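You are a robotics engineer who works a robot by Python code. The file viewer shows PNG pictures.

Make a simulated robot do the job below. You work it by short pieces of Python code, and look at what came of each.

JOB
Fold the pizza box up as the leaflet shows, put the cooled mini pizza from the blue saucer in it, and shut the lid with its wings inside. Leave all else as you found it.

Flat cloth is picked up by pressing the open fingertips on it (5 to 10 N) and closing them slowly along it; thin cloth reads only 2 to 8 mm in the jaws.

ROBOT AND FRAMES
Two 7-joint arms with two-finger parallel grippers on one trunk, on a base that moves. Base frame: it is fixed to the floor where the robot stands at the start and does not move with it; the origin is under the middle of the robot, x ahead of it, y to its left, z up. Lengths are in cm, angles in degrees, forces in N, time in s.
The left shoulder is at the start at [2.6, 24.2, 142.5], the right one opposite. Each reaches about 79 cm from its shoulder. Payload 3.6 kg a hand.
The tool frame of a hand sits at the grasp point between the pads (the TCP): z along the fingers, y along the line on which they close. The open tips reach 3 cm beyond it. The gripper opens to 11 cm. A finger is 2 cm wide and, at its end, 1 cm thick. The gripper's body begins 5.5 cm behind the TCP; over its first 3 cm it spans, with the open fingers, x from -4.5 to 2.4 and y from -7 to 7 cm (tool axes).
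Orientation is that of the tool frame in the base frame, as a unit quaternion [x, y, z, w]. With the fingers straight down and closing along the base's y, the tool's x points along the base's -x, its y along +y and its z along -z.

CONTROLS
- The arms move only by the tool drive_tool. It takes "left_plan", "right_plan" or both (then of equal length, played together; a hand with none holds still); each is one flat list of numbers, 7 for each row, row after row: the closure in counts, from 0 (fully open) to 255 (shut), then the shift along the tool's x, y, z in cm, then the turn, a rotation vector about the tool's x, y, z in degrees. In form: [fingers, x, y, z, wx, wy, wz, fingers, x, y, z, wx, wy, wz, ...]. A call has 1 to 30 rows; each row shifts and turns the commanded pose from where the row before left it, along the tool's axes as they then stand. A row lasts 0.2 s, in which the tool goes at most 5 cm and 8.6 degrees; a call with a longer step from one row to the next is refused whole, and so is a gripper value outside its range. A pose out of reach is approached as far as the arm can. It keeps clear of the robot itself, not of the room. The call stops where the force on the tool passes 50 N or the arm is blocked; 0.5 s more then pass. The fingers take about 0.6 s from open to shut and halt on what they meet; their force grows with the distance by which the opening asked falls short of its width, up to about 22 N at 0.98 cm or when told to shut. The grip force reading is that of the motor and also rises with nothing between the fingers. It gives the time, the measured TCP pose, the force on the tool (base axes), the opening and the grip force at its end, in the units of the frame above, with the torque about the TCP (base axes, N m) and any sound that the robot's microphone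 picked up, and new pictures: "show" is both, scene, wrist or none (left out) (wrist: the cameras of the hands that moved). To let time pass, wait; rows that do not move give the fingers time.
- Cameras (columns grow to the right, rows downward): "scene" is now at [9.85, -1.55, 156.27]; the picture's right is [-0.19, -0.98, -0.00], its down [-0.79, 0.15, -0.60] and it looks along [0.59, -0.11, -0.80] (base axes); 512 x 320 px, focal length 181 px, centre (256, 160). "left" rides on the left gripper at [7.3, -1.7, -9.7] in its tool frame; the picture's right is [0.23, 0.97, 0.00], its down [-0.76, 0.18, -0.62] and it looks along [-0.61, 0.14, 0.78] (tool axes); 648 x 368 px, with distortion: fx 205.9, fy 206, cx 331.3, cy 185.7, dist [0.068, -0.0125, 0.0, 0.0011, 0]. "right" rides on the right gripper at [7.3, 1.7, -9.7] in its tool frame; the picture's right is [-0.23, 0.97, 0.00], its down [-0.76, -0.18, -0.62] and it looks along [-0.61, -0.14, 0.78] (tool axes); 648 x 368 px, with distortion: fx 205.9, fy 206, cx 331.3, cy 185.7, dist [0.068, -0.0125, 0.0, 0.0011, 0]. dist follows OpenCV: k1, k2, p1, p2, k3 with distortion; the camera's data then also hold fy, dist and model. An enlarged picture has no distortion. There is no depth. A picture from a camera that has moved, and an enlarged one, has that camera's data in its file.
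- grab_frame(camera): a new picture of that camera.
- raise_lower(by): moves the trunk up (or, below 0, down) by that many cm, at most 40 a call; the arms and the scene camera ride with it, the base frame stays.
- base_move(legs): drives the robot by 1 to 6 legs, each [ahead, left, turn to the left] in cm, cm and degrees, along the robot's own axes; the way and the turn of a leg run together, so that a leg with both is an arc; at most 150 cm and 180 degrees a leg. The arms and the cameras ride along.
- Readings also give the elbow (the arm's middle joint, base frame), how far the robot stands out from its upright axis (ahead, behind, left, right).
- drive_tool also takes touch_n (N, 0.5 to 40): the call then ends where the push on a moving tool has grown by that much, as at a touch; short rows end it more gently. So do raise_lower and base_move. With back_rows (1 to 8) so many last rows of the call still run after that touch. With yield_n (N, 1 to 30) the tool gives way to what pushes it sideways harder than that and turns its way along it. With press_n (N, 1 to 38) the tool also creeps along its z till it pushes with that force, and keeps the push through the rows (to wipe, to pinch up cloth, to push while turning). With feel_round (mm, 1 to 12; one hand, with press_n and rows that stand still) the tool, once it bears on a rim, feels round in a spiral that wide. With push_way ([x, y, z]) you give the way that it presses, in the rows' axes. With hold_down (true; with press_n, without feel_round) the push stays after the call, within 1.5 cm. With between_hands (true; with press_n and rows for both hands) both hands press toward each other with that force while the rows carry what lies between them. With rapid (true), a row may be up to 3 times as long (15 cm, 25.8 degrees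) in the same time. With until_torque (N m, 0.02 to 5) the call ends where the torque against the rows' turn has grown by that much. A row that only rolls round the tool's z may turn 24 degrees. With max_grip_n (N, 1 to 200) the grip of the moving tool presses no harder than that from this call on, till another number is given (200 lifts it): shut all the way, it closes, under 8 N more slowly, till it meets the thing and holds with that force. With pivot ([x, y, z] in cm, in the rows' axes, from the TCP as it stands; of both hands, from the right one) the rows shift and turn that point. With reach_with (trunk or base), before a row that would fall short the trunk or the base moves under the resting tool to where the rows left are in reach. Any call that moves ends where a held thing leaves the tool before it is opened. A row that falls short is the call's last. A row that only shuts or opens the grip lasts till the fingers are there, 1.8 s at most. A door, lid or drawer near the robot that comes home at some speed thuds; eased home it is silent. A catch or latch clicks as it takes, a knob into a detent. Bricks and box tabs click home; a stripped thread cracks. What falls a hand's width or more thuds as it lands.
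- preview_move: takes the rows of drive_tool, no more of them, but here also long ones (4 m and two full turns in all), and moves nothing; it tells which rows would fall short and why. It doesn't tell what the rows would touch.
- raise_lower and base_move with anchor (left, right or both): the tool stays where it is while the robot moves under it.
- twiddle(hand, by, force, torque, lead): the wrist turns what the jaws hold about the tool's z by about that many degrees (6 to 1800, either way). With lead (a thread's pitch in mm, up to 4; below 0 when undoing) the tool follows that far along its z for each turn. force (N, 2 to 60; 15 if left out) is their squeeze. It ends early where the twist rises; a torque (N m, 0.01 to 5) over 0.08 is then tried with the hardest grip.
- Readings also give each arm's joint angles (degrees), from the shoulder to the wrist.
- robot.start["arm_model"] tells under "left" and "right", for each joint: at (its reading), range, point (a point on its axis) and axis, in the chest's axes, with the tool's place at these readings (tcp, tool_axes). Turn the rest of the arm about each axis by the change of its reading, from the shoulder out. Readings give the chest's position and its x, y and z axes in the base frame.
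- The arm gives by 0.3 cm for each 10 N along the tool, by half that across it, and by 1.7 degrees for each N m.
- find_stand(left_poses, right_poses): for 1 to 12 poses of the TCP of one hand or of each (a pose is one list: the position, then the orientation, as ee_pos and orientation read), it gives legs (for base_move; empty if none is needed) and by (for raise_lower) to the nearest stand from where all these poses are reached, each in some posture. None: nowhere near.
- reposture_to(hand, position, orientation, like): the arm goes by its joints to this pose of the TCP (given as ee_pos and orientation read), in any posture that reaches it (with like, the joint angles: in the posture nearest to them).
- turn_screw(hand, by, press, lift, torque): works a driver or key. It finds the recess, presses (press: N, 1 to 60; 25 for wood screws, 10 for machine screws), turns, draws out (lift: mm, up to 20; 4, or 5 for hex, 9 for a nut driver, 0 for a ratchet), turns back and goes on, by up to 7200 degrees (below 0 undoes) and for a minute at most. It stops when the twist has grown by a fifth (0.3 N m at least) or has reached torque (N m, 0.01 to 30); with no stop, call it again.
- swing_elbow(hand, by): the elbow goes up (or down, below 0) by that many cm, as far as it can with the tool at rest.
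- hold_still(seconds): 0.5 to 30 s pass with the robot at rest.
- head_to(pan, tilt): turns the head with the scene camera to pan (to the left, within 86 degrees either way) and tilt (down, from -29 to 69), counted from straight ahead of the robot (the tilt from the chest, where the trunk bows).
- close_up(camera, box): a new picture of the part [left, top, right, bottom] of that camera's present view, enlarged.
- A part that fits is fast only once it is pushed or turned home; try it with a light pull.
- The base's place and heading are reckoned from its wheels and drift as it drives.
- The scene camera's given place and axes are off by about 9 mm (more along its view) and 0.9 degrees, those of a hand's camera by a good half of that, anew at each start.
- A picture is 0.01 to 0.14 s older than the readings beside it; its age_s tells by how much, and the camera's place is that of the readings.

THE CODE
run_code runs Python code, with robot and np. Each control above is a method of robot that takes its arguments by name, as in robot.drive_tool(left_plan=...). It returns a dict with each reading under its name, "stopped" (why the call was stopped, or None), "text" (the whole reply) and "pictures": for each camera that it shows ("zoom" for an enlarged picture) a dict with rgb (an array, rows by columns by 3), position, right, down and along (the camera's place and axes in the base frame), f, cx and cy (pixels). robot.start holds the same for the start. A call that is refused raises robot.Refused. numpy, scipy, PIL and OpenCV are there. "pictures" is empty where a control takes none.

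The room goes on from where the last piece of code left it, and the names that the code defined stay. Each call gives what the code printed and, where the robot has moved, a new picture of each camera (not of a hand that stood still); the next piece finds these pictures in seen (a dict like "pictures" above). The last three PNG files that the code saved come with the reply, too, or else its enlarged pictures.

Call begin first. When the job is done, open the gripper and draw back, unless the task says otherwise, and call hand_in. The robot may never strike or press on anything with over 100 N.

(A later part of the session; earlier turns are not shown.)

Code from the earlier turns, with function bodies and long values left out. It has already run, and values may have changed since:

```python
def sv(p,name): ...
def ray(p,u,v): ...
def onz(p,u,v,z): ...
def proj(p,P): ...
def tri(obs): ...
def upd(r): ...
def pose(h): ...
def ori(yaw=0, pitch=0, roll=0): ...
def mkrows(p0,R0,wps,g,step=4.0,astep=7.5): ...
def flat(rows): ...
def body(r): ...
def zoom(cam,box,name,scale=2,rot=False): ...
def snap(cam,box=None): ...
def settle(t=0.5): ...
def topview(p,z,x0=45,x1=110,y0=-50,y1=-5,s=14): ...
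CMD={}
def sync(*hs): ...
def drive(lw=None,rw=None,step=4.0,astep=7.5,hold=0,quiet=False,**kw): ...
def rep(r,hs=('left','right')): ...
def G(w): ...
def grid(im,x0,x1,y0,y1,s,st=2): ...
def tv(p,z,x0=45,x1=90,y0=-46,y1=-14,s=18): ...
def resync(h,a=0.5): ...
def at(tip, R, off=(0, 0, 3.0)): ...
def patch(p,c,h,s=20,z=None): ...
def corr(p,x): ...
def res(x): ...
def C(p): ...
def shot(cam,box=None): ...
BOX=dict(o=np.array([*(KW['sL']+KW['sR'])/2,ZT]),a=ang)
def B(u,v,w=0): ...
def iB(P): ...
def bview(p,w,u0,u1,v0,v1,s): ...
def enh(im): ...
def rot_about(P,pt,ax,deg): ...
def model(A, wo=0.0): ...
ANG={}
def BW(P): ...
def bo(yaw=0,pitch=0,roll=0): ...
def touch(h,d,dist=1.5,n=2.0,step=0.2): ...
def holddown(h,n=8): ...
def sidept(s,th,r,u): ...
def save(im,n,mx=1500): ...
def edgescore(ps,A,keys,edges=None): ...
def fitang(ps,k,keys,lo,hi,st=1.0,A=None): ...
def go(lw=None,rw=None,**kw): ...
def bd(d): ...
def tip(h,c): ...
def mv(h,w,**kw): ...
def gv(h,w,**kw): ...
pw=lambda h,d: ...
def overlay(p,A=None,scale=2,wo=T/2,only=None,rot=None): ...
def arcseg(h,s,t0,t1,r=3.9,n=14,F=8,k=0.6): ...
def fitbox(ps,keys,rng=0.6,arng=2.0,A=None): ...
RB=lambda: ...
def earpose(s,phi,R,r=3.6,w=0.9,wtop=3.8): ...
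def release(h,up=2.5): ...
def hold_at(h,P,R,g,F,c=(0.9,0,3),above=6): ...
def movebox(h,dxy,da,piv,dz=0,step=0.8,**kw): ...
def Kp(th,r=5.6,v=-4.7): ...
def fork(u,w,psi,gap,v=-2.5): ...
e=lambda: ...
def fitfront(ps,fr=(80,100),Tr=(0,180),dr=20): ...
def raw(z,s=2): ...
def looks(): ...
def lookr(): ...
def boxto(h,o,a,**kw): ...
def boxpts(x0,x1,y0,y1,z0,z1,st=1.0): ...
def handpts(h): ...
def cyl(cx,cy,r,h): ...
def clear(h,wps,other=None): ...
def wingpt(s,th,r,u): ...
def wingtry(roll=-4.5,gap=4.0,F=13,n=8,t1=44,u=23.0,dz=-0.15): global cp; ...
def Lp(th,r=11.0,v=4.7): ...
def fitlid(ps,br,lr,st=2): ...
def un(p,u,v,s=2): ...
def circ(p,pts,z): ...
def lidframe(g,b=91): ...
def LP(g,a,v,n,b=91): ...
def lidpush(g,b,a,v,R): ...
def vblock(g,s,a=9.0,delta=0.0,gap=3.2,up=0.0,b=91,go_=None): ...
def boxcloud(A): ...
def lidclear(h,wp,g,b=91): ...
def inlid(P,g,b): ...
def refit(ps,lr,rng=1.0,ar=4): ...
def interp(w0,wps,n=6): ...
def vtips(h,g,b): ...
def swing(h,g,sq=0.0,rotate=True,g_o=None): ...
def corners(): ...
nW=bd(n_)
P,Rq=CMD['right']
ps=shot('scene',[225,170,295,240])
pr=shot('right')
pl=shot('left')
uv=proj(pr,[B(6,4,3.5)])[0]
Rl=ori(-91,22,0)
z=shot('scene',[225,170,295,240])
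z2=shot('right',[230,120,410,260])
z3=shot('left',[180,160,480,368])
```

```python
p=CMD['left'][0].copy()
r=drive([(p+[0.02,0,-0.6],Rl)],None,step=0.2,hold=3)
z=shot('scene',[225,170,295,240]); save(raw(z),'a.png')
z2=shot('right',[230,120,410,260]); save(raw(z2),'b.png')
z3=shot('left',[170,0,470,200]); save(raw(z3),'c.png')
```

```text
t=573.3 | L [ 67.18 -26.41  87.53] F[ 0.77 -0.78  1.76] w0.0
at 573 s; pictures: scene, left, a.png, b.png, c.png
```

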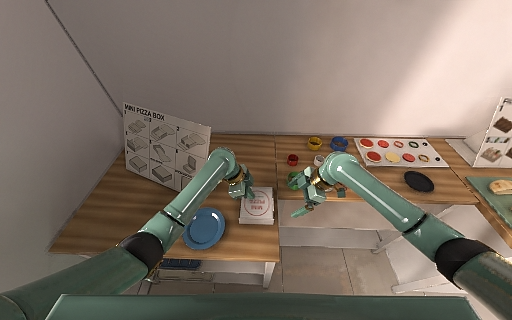

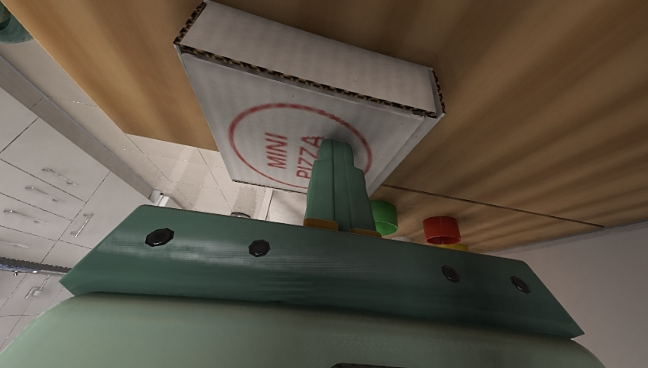

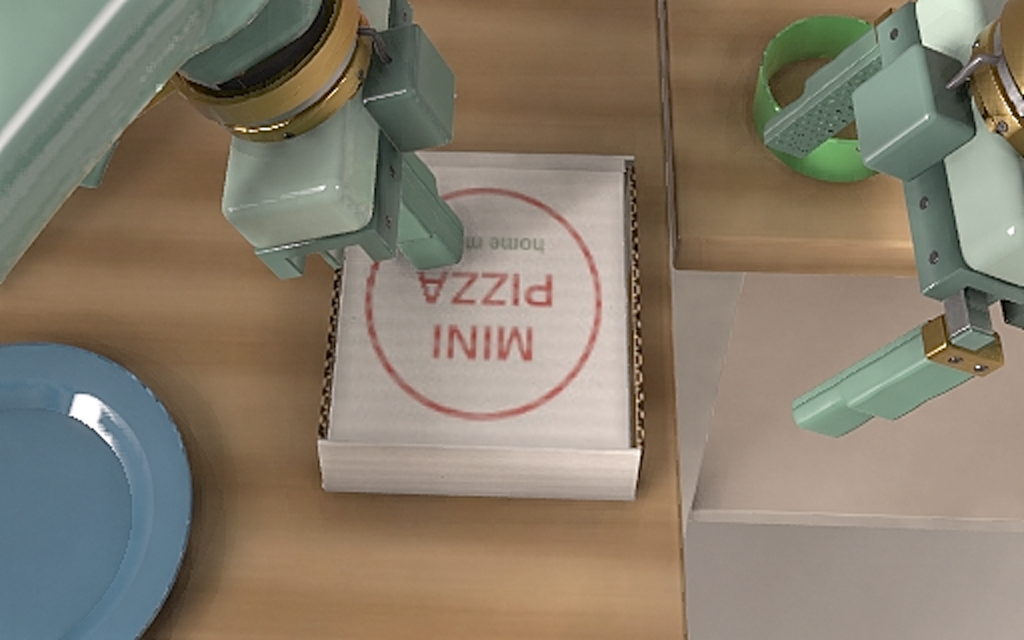

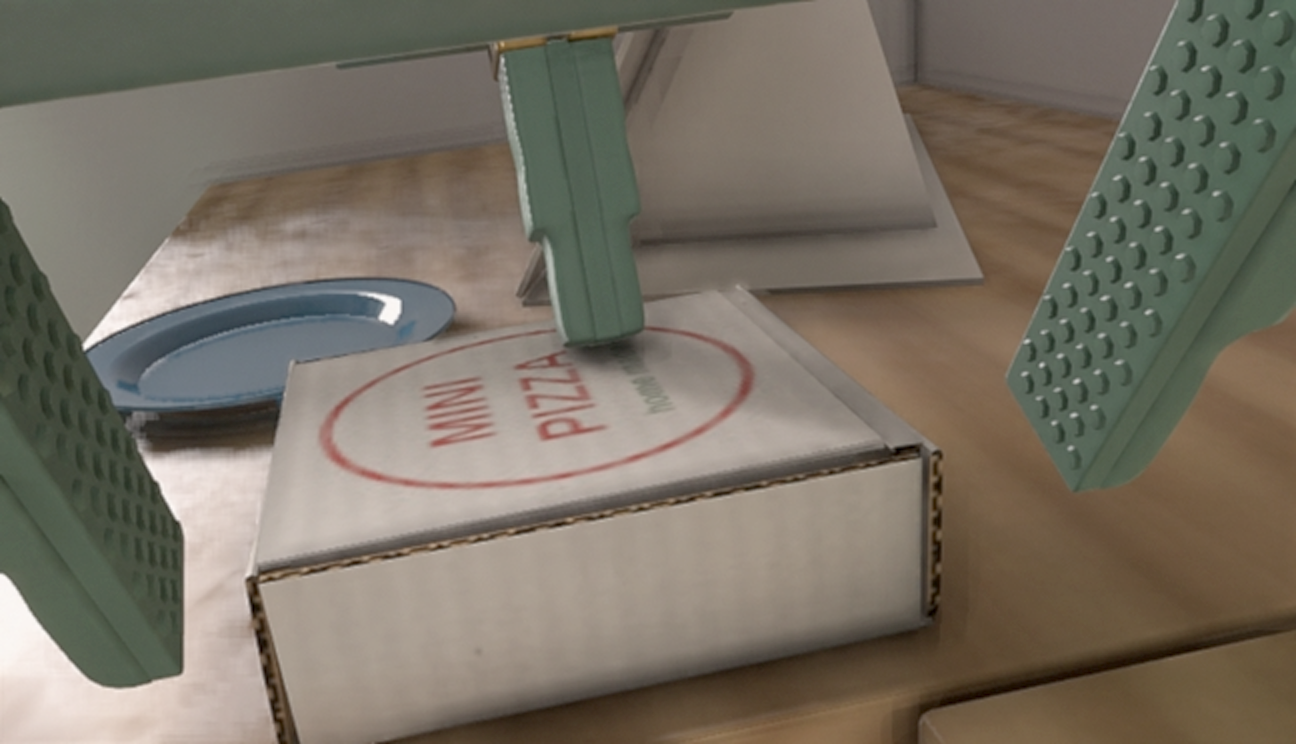

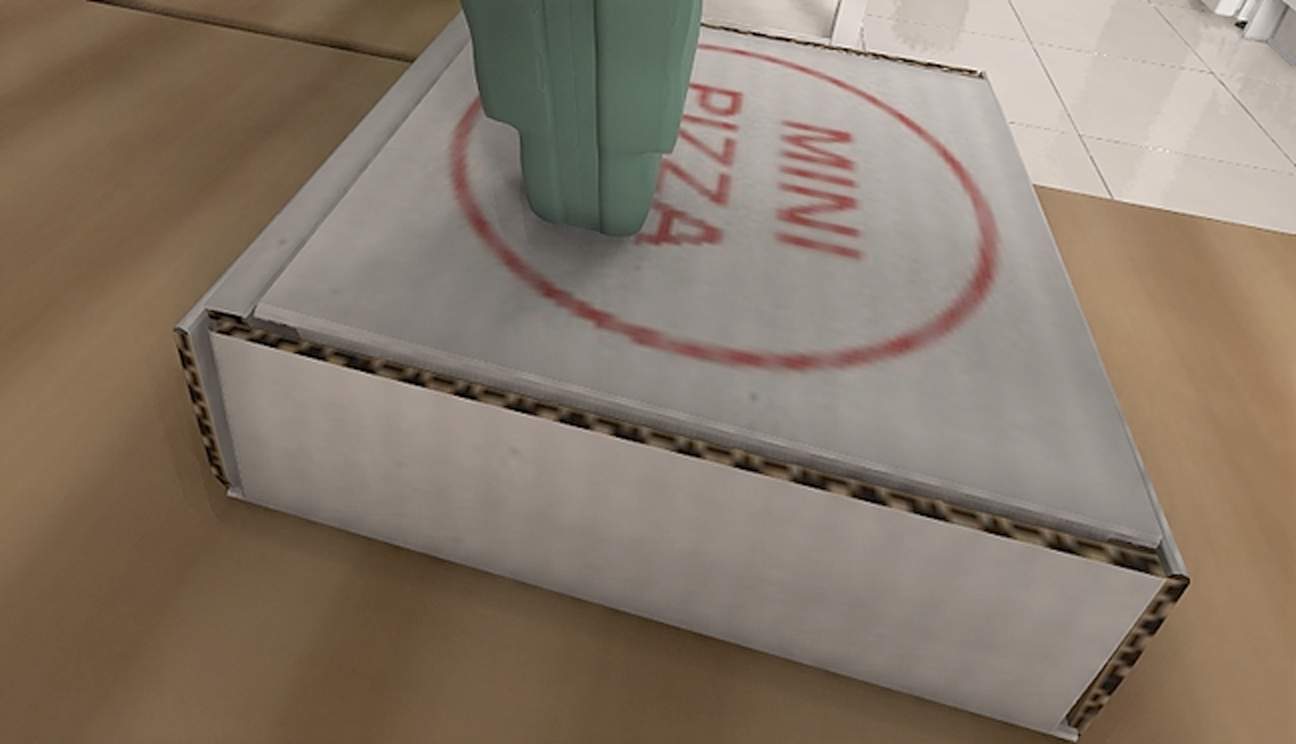

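```python
p=CMD['left'][0].copy()
r=drive([(p+[0.0,0,-0.45],Rl)],None,step=0.15,hold=3)
z=shot('scene',[225,170,295,240]); save(raw(z),'a.png')
z2=shot('right',[230,120,410,260]); save(raw(z2),'b.png')
z3=shot('left',[170,0,470,200]); save(raw(z3),'c.png')
```

```text
t=574.6 | L [ 67.11 -26.39  86.92] F[0.59 0.71 1.52] w0.0
at 575 s; pictures: scene, left, a.png, b.png, c.png
```

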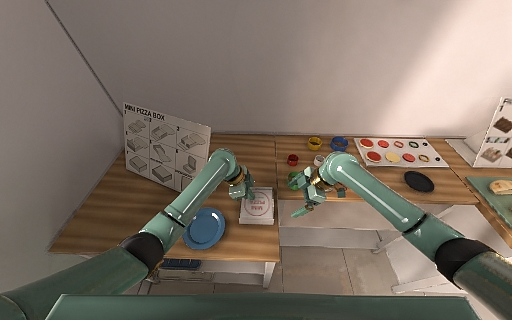

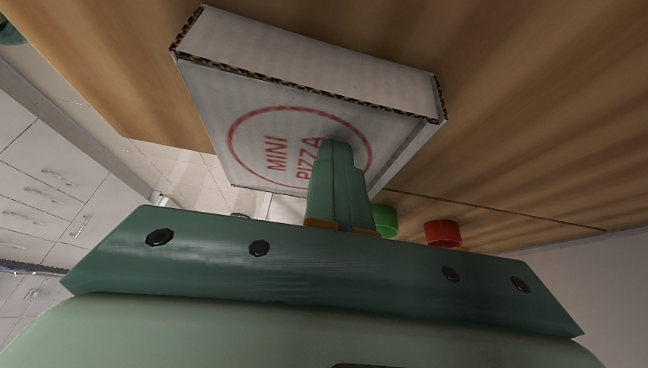

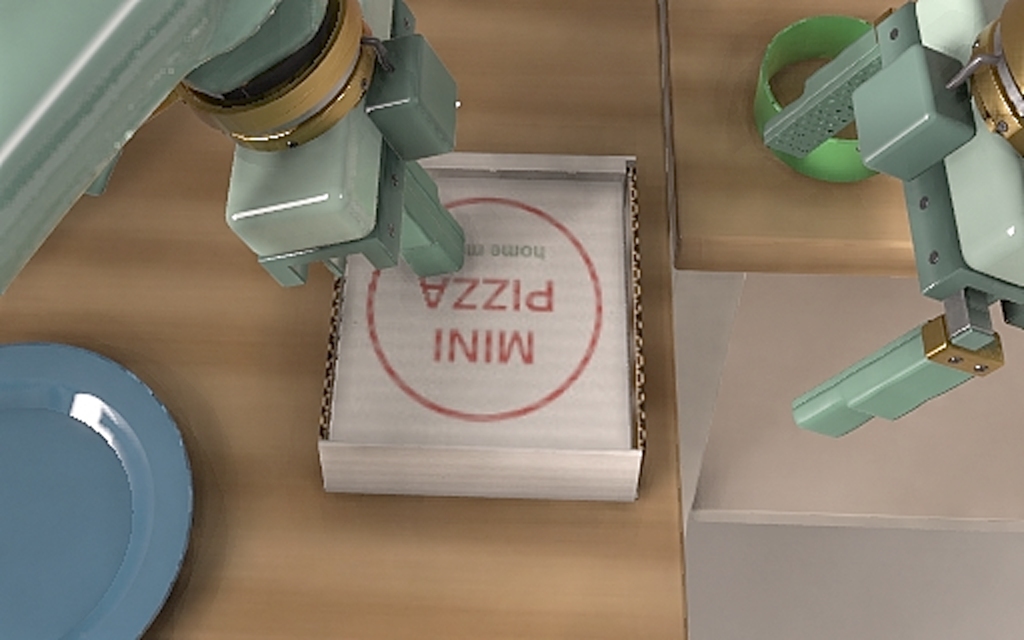

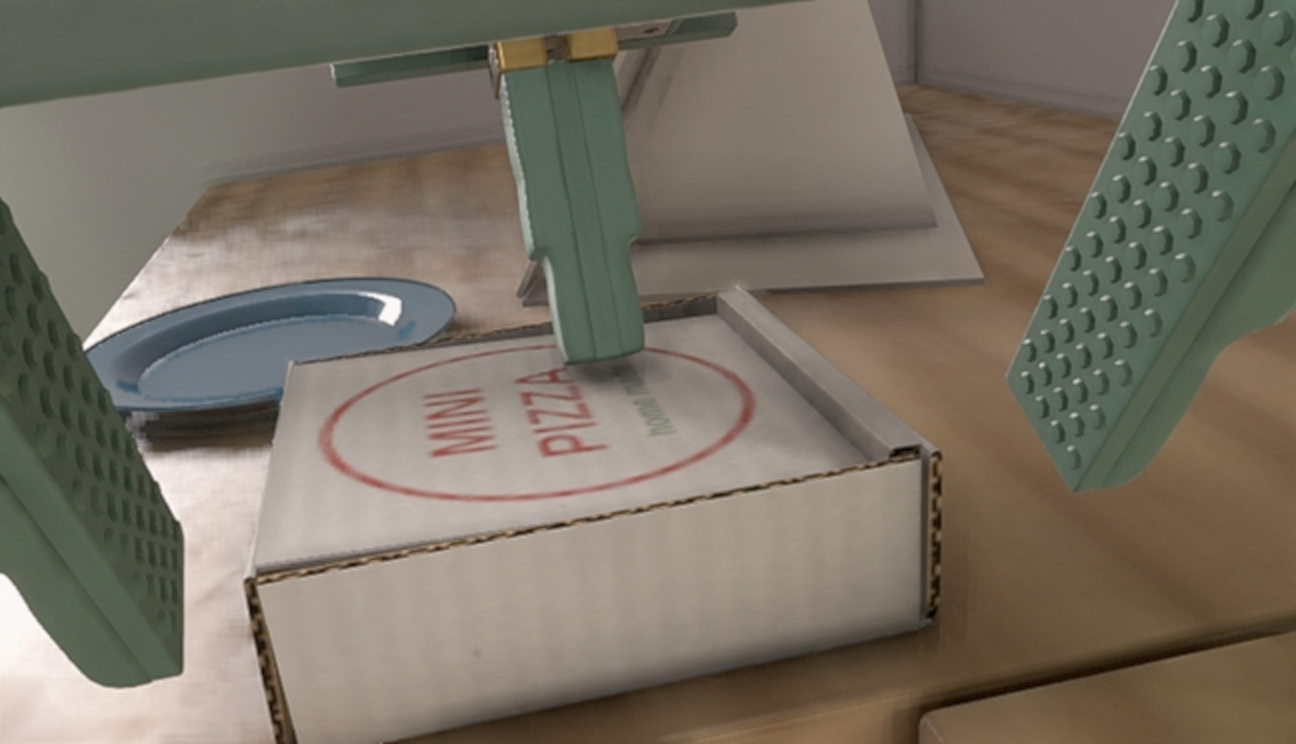

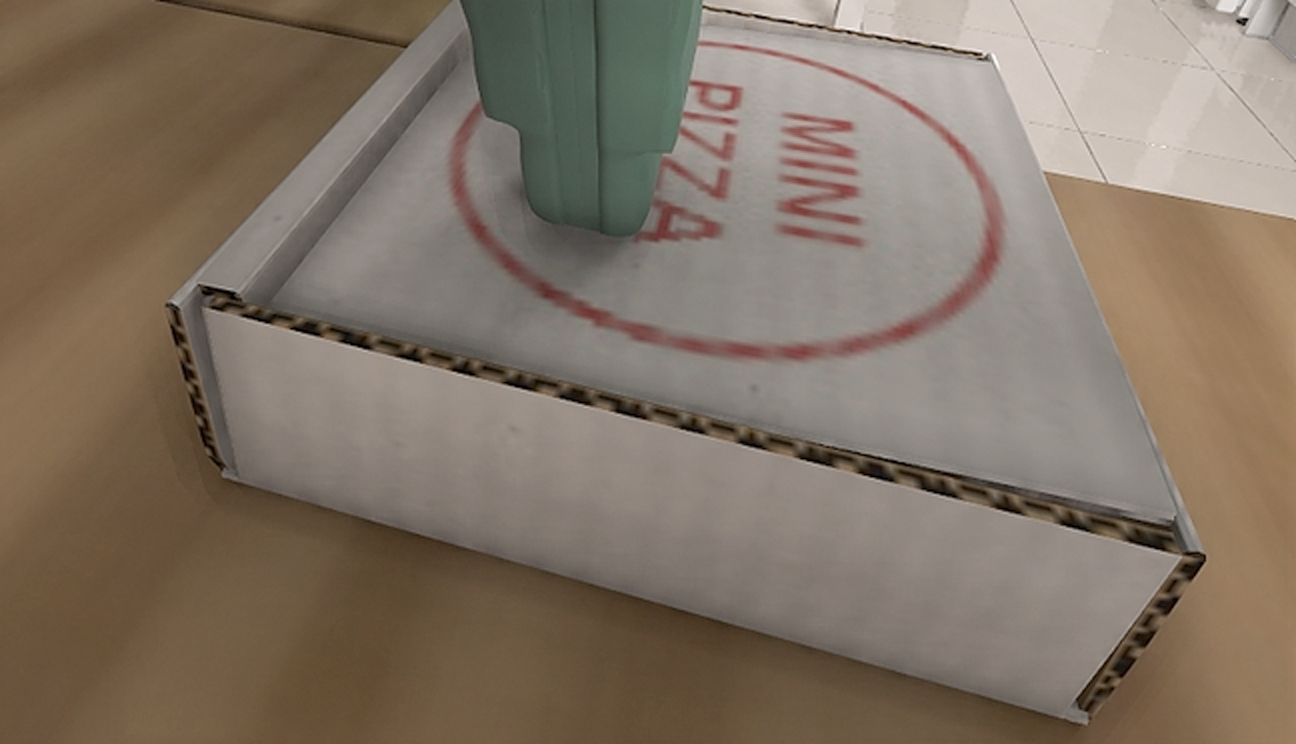

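```python
settle(1.5)
p=CMD['left'][0].copy()
r=drive([(p+[0.0,0,0.9],Rl)],None,step=0.15,hold=3)
z2=shot('right',[230,120,410,260]); save(raw(z2),'a.png')
r=drive([(p+[-0.05,0,2.5],Rl)],None,step=0.2,hold=3)
z2=shot('right',[230,120,410,260]); save(raw(z2),'b.png')
z3=shot('left',[170,0,470,200]); save(raw(z3),'c.png')
```

```text
t=578.0 | L [ 67.18 -26.46  87.74] F[-0.05 -0.2   0.33] w0.0
t=580.5 | L [ 66.95 -26.33  89.4 ] F[-0.23  0.48  0.39] w0.0
at 581 s; pictures: scene, left, a.png, b.png, c.png
```

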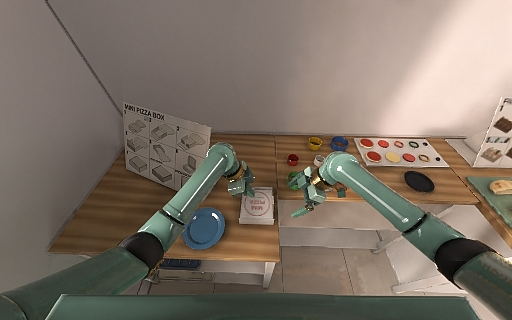

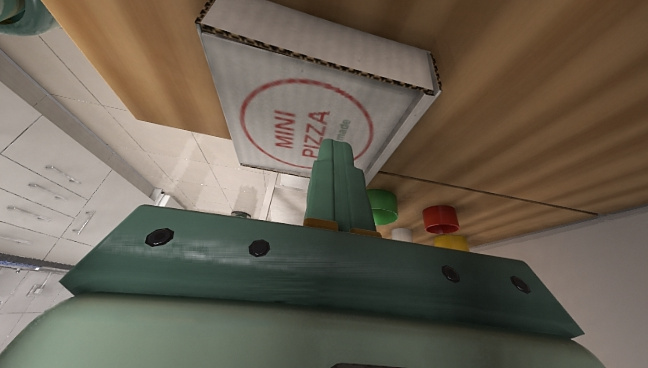

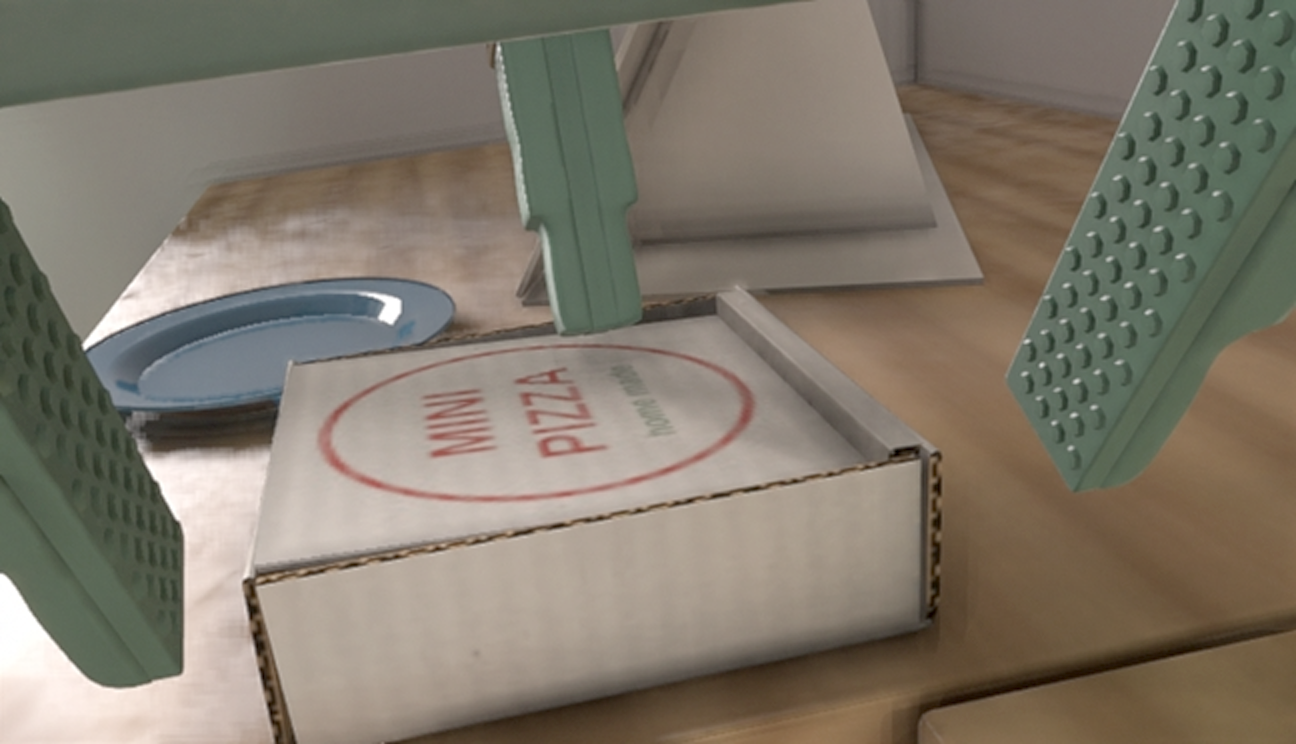

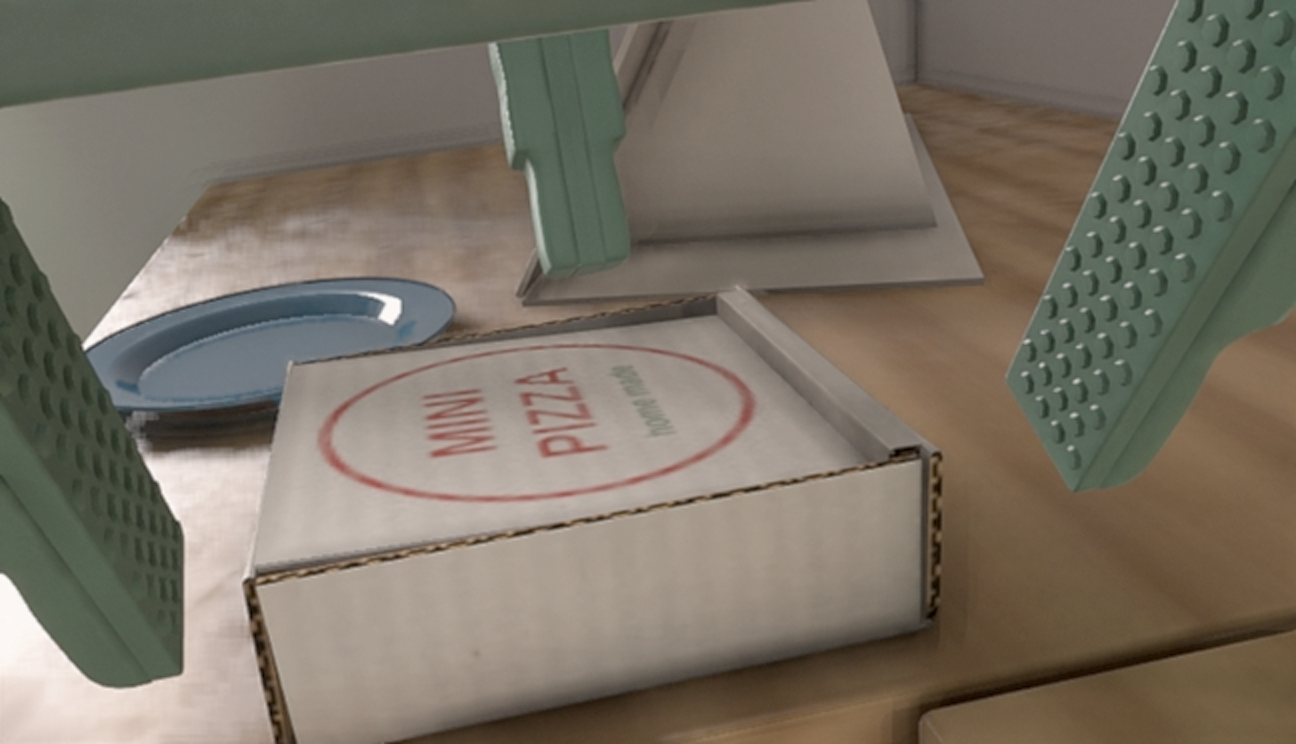

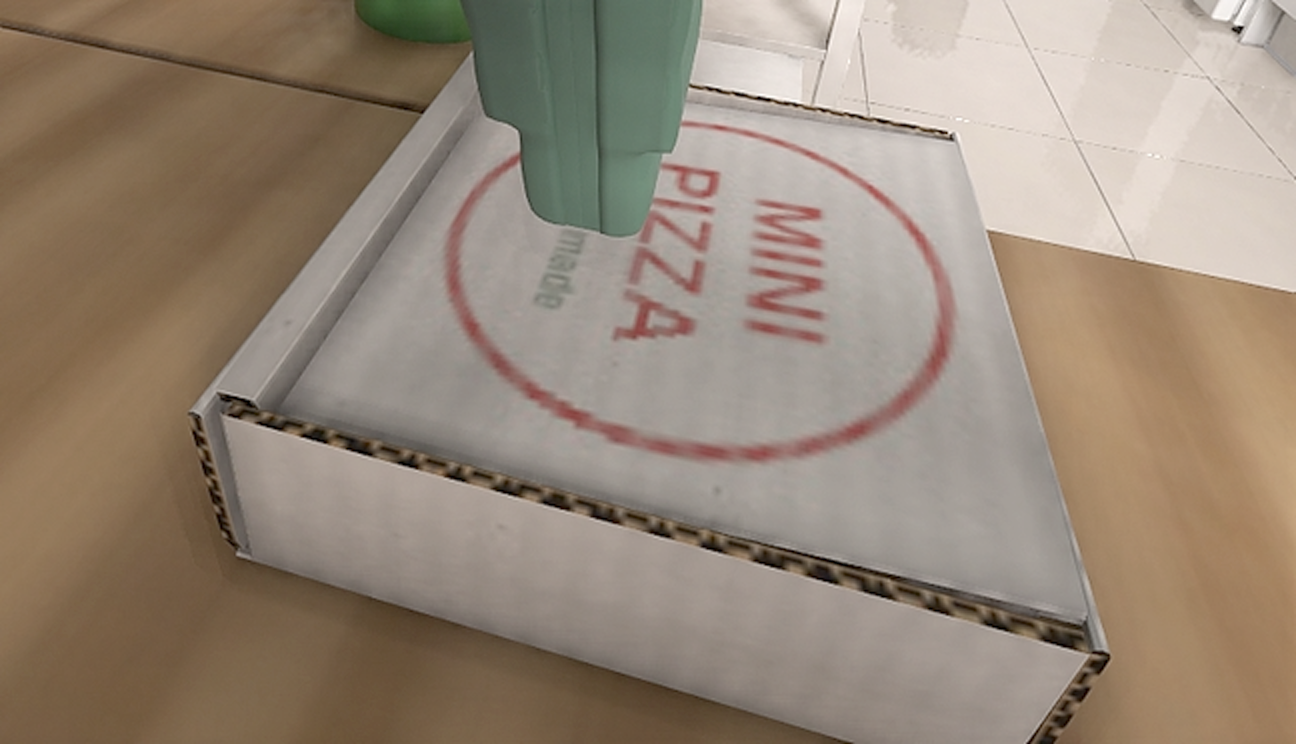

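```python
p=CMD['left'][0].copy()
r=go([(p+[-0.5,0,6],Rl)],None,step=2)
za=shot('right',[230,120,410,260])
r=upd(robot.hold_still(seconds=25)); rep(r)
zb=shot('right',[230,120,410,260])
save(raw(za),'a.png'); save(raw(zb),'b.png')
z=shot('scene',[225,170,295,240]); save(raw(z),'c.png')
```

```text
t=581.8 | L [ 66.63 -26.41  95.48] F[-0.4  1.4 -0.6] w0.0
t=606.8 | L [ 66.63 -26.41  95.47] F[-0.05 -0.03 -0.01] w0.0 | R [ 64.74 -42.97  89.79] F[0.02 0.06 0.04] w10.95
at 607 s; pictures: scene, left, a.png, b.png, c.png
```

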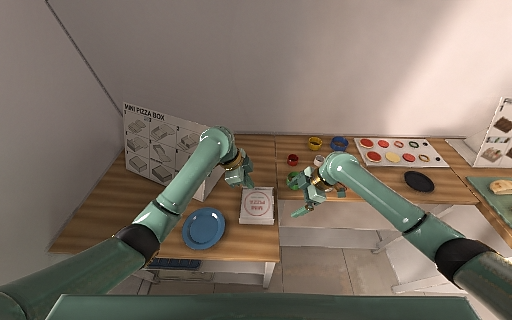

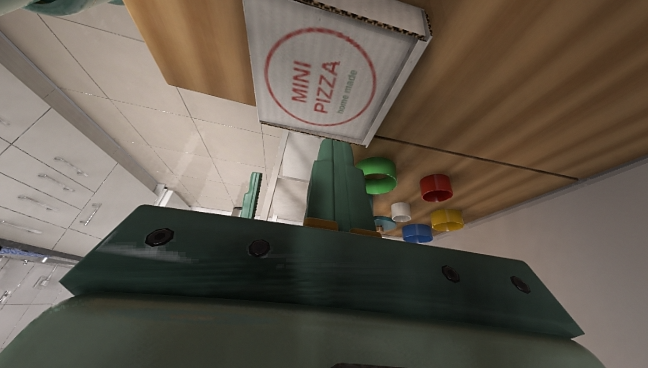

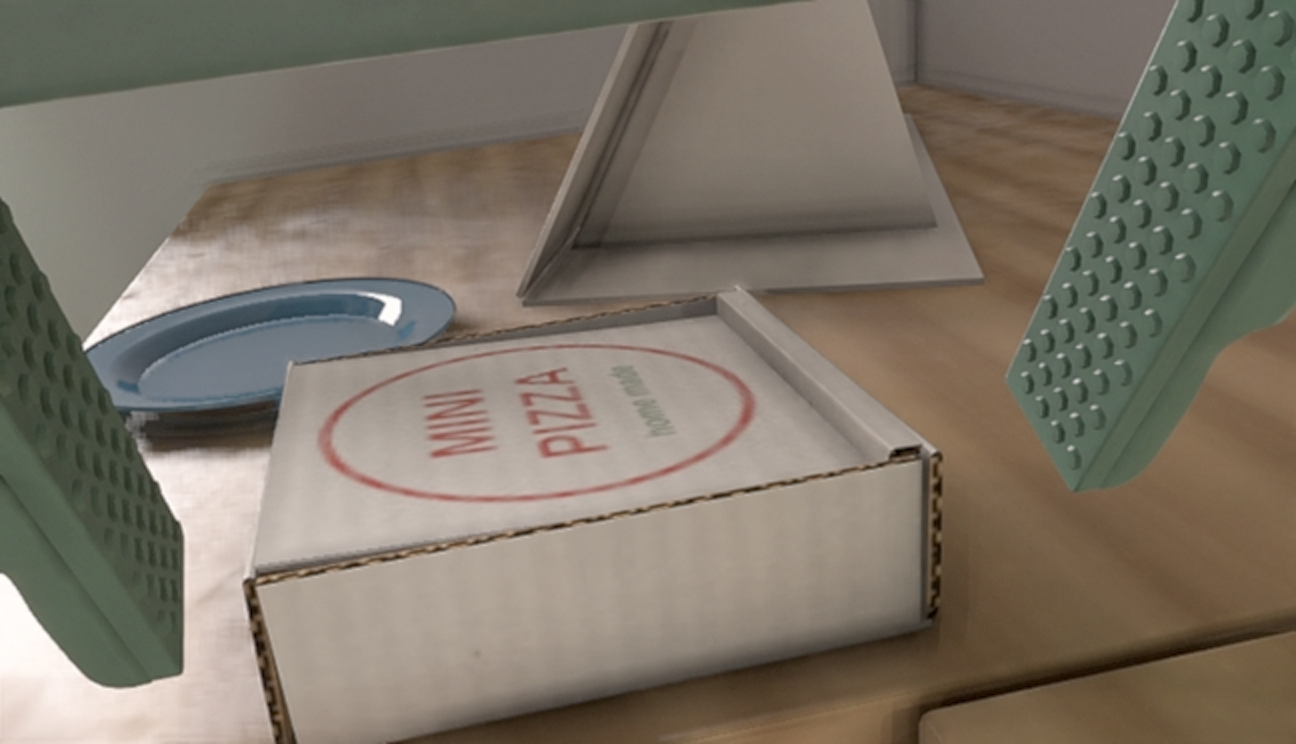

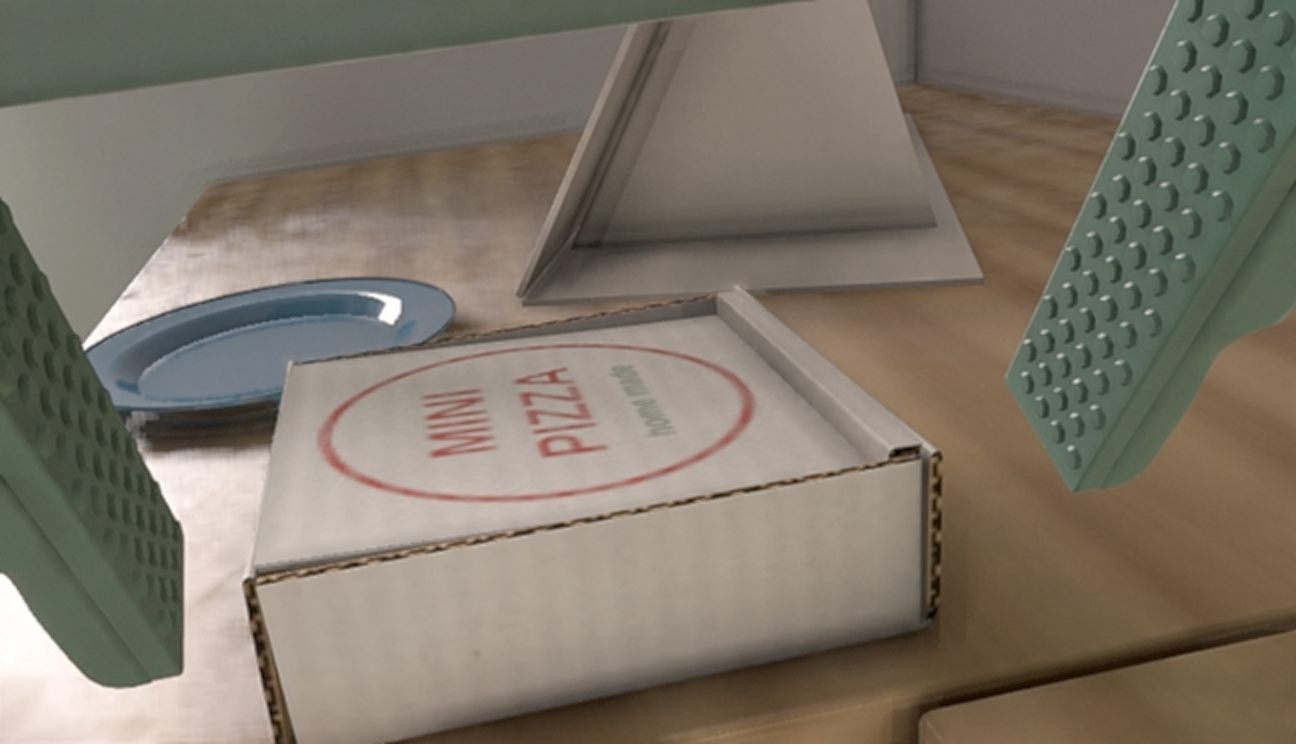

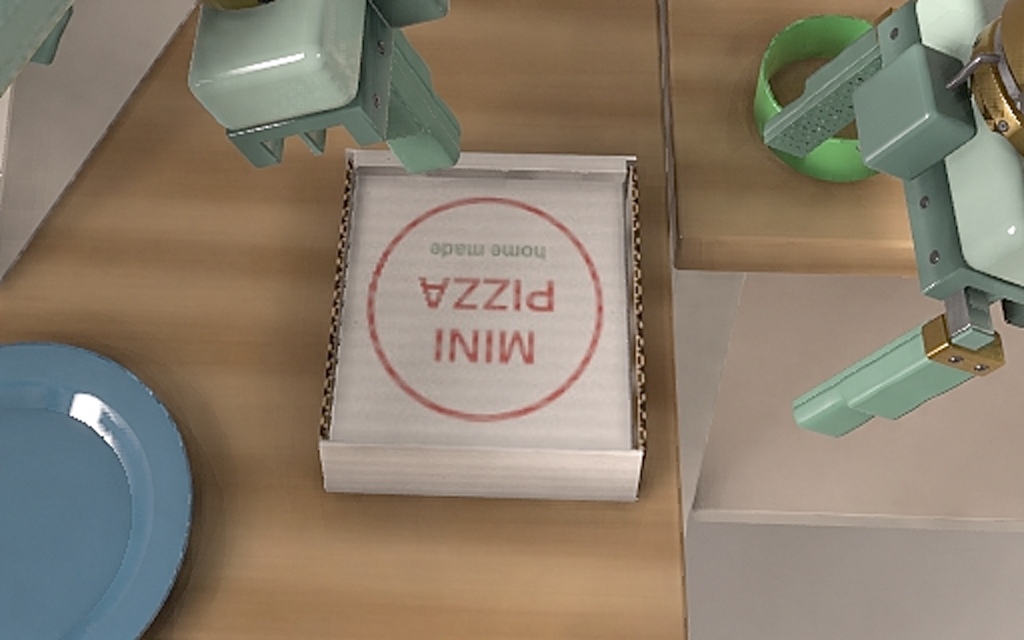

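```python
pr,Rr=pose('right'); sync('right')
pl=CMD['left'][0].copy()
r=go([(pl+[-4,0,1],Rl),([55,-22,99],Rl)],[(pr+[-1,0,7],Rr),([53,-48,99],Rr)],step=3)
r=go([([53,-16,101],Rl,0,4)],[([52,-51,100],Rr,0,4)],step=3,hold=2)
from PIL import Image
s=shot('scene',None)
print(robot.start.keys() if hasattr(robot.start,'keys') else None)
Image.fromarray(robot.start['pictures']['scene']['rgb']).resize((1024,640),Image.LANCZOS).save('a.png')
z=shot('scene',[110,90,230,200]); save(raw(z),'b.png')
z=shot('scene',[170,125,370,250]); save(raw(z),'c.png')
```

```text
t=608.9 | L [ 55.05 -21.9   99.04] F[0.3 0.5 0.6] w0.0 | R [ 52.83 -48.07  98.98] F[-0.6  0.   0.1] w10.95
t=610.4 | L [ 52.94 -16.08 100.92] F[-0.26 -0.35  0.03] w10.97 | R [ 52.12 -51.07 100.08] F[-0.2  -0.35 -0.16] w10.95
dict_keys(['stopped', 'text', 'time_s', 'left_ee_pos', 'left_orientation', 'left_wrist_force', 'left_moment', 'left_width', 'left_finger_force', 'left_joint angles', 'left_elbow', 'right_ee_pos', 'right_orientation', 'right_wrist_force', 'right_moment', 'right_width', 'right_finger_force', 'right_joint angles', 'right_elbow', 'trunk travel left (down, up)', 'robot x, y, heading', 'stands out', 'chest position', 'chest axes', 'head pan, tilt', 'pictures', 'arm_model'])
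at 610 s; pictures: scene, right, left, a.png, b.png, c.png
```

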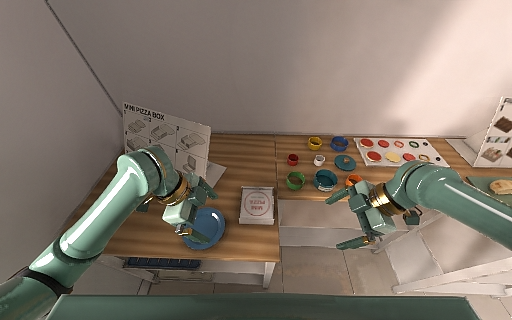

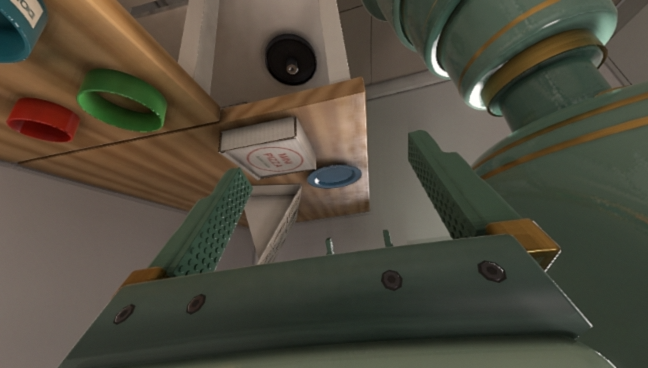

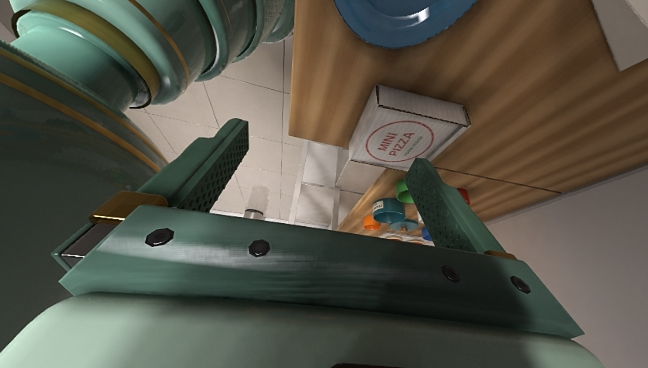

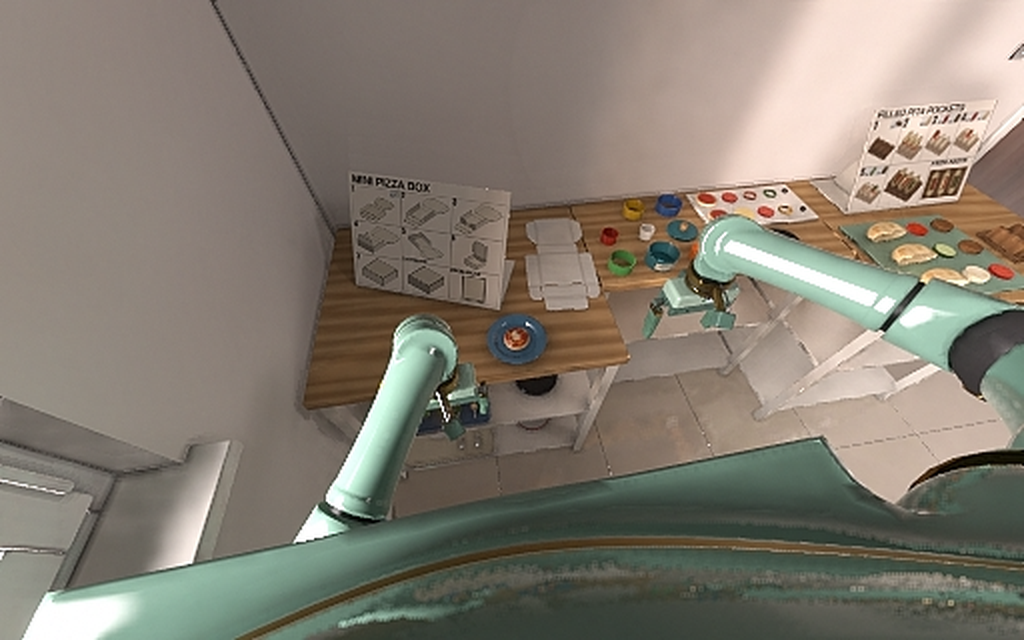

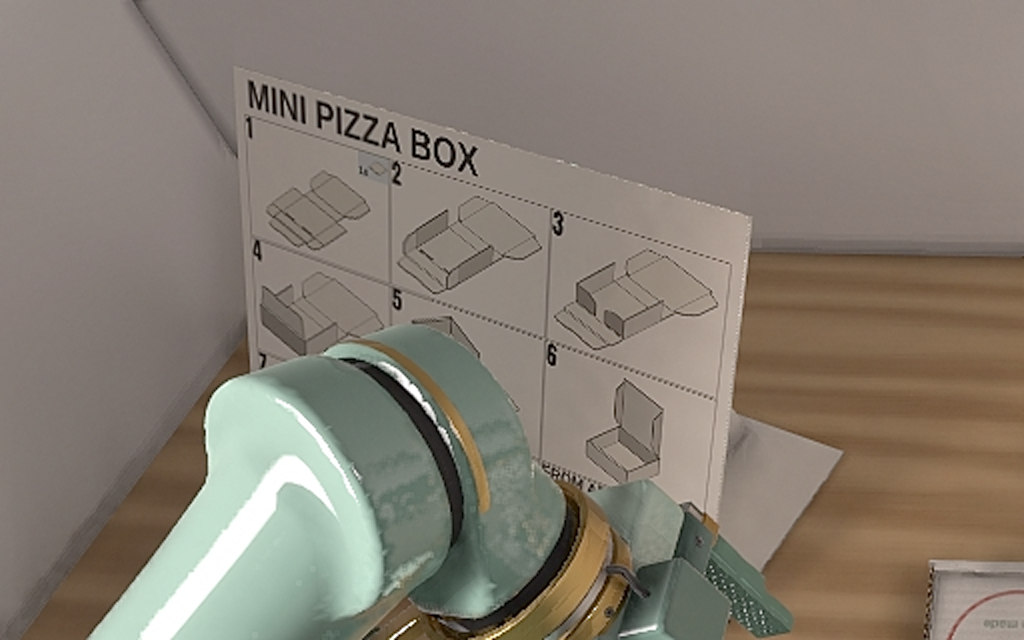

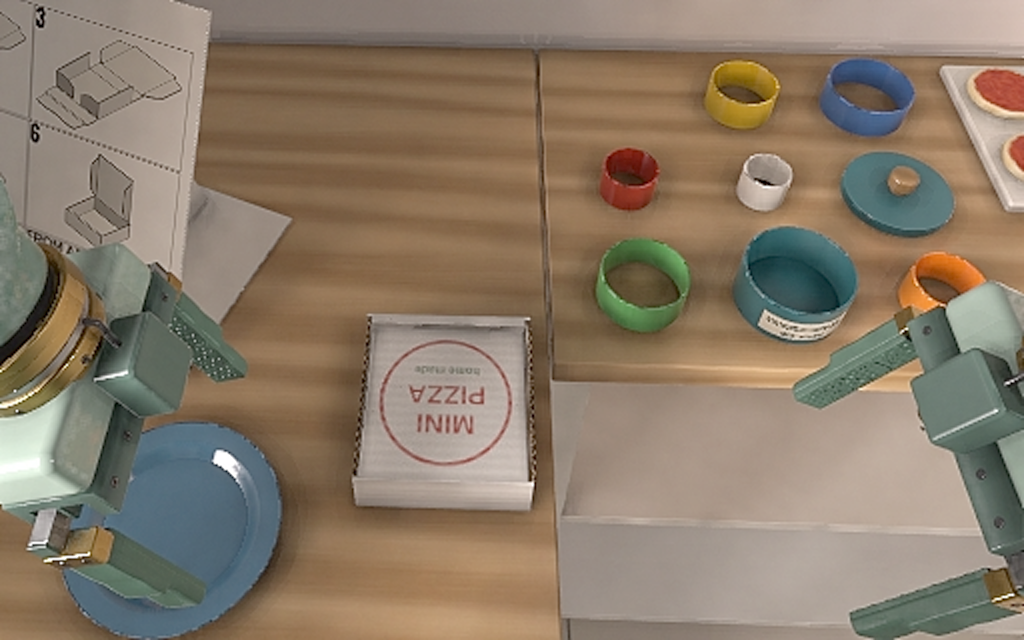

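```python
import cv2
def ortho(p,z=81.0):
    xs=np.arange(105,40,-0.125); ys=np.arange(30,-90,-0.125)
    X,Y=np.meshgrid(xs,ys,indexing='ij')
    P=np.stack([X,Y,np.full_like(X,z)],-1)-np.array(p['position'])
    d=P@np.array(p['along']); u=p['cx']+p['f']*(P@np.array(p['right']))/d; v=p['cy']+p['f']*(P@np.array(p['down']))/d
    return cv2.remap(np.ascontiguousarray(p['rgb']),u.astype(np.float32),v.astype(np.float32),cv2.INTER_CUBIC)
a=ortho(robot.start['pictures']['scene']); b=ortho(robot.grab_frame(camera='scene')['pictures']['scene'])
im=np.vstack([a,b])
for k in range(0,im.shape[1],80): im[:,k]=(im[:,k]*0.6+100).astype(np.uint8)
for k in range(40,520,80):
    im[k]=(im[k]*0.6+100).astype(np.uint8); im[k+a.shape[0]]=(im[k+a.shape[0]]*0.6+100).astype(np.uint8)
Image.fromarray(im).save('a.png')
z=shot('scene',[225,170,295,240]); save(raw(z),'b.png')
```

```text
at 610 s; pictures: a.png, b.png
```

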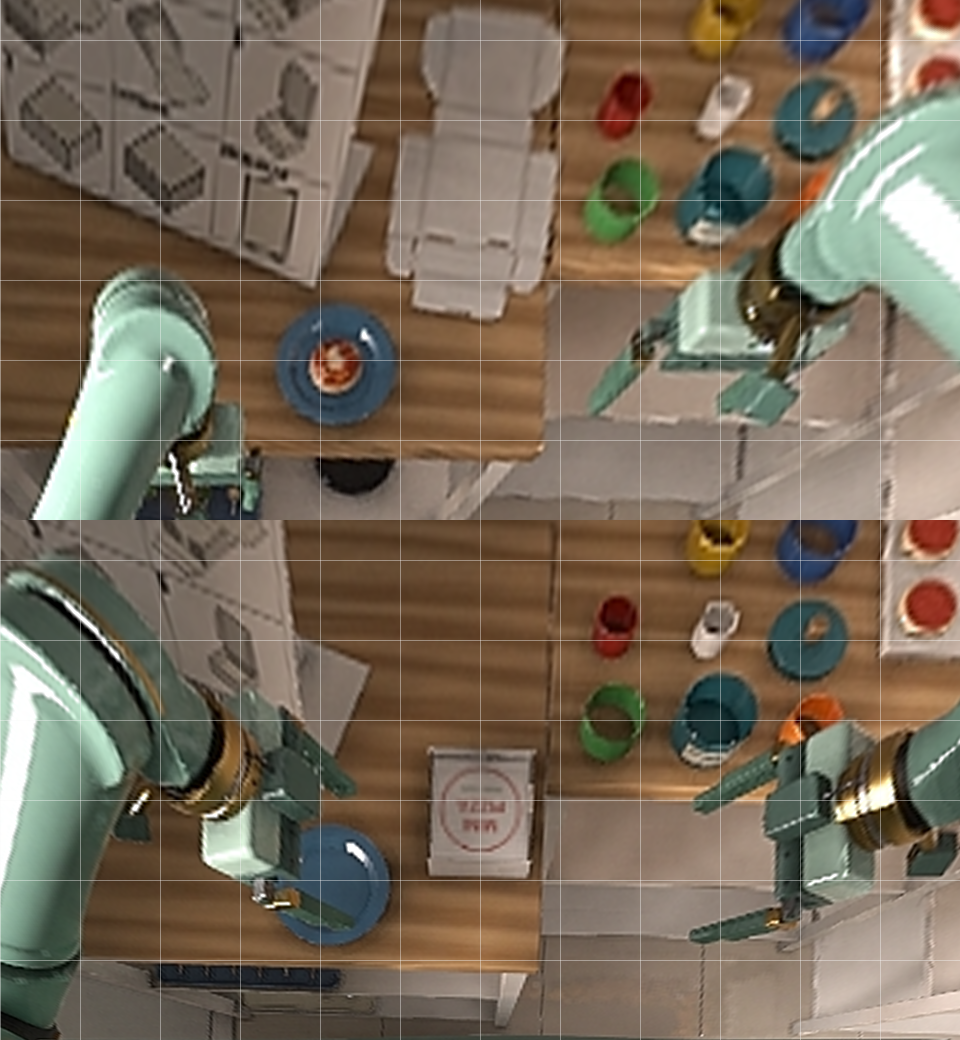

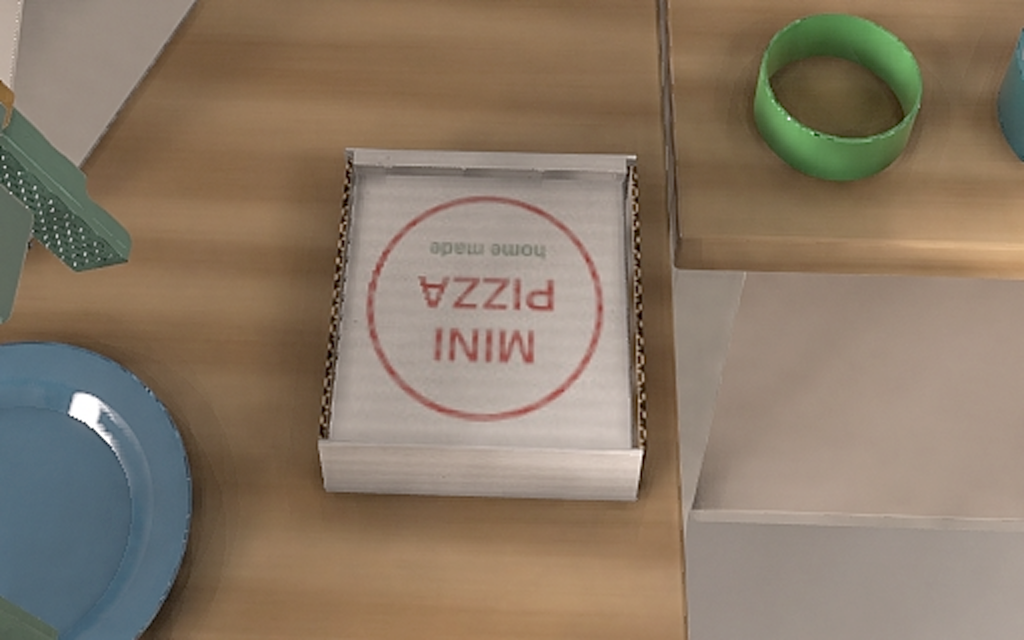

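Request:
hand_in()

```text
Handed in.
```

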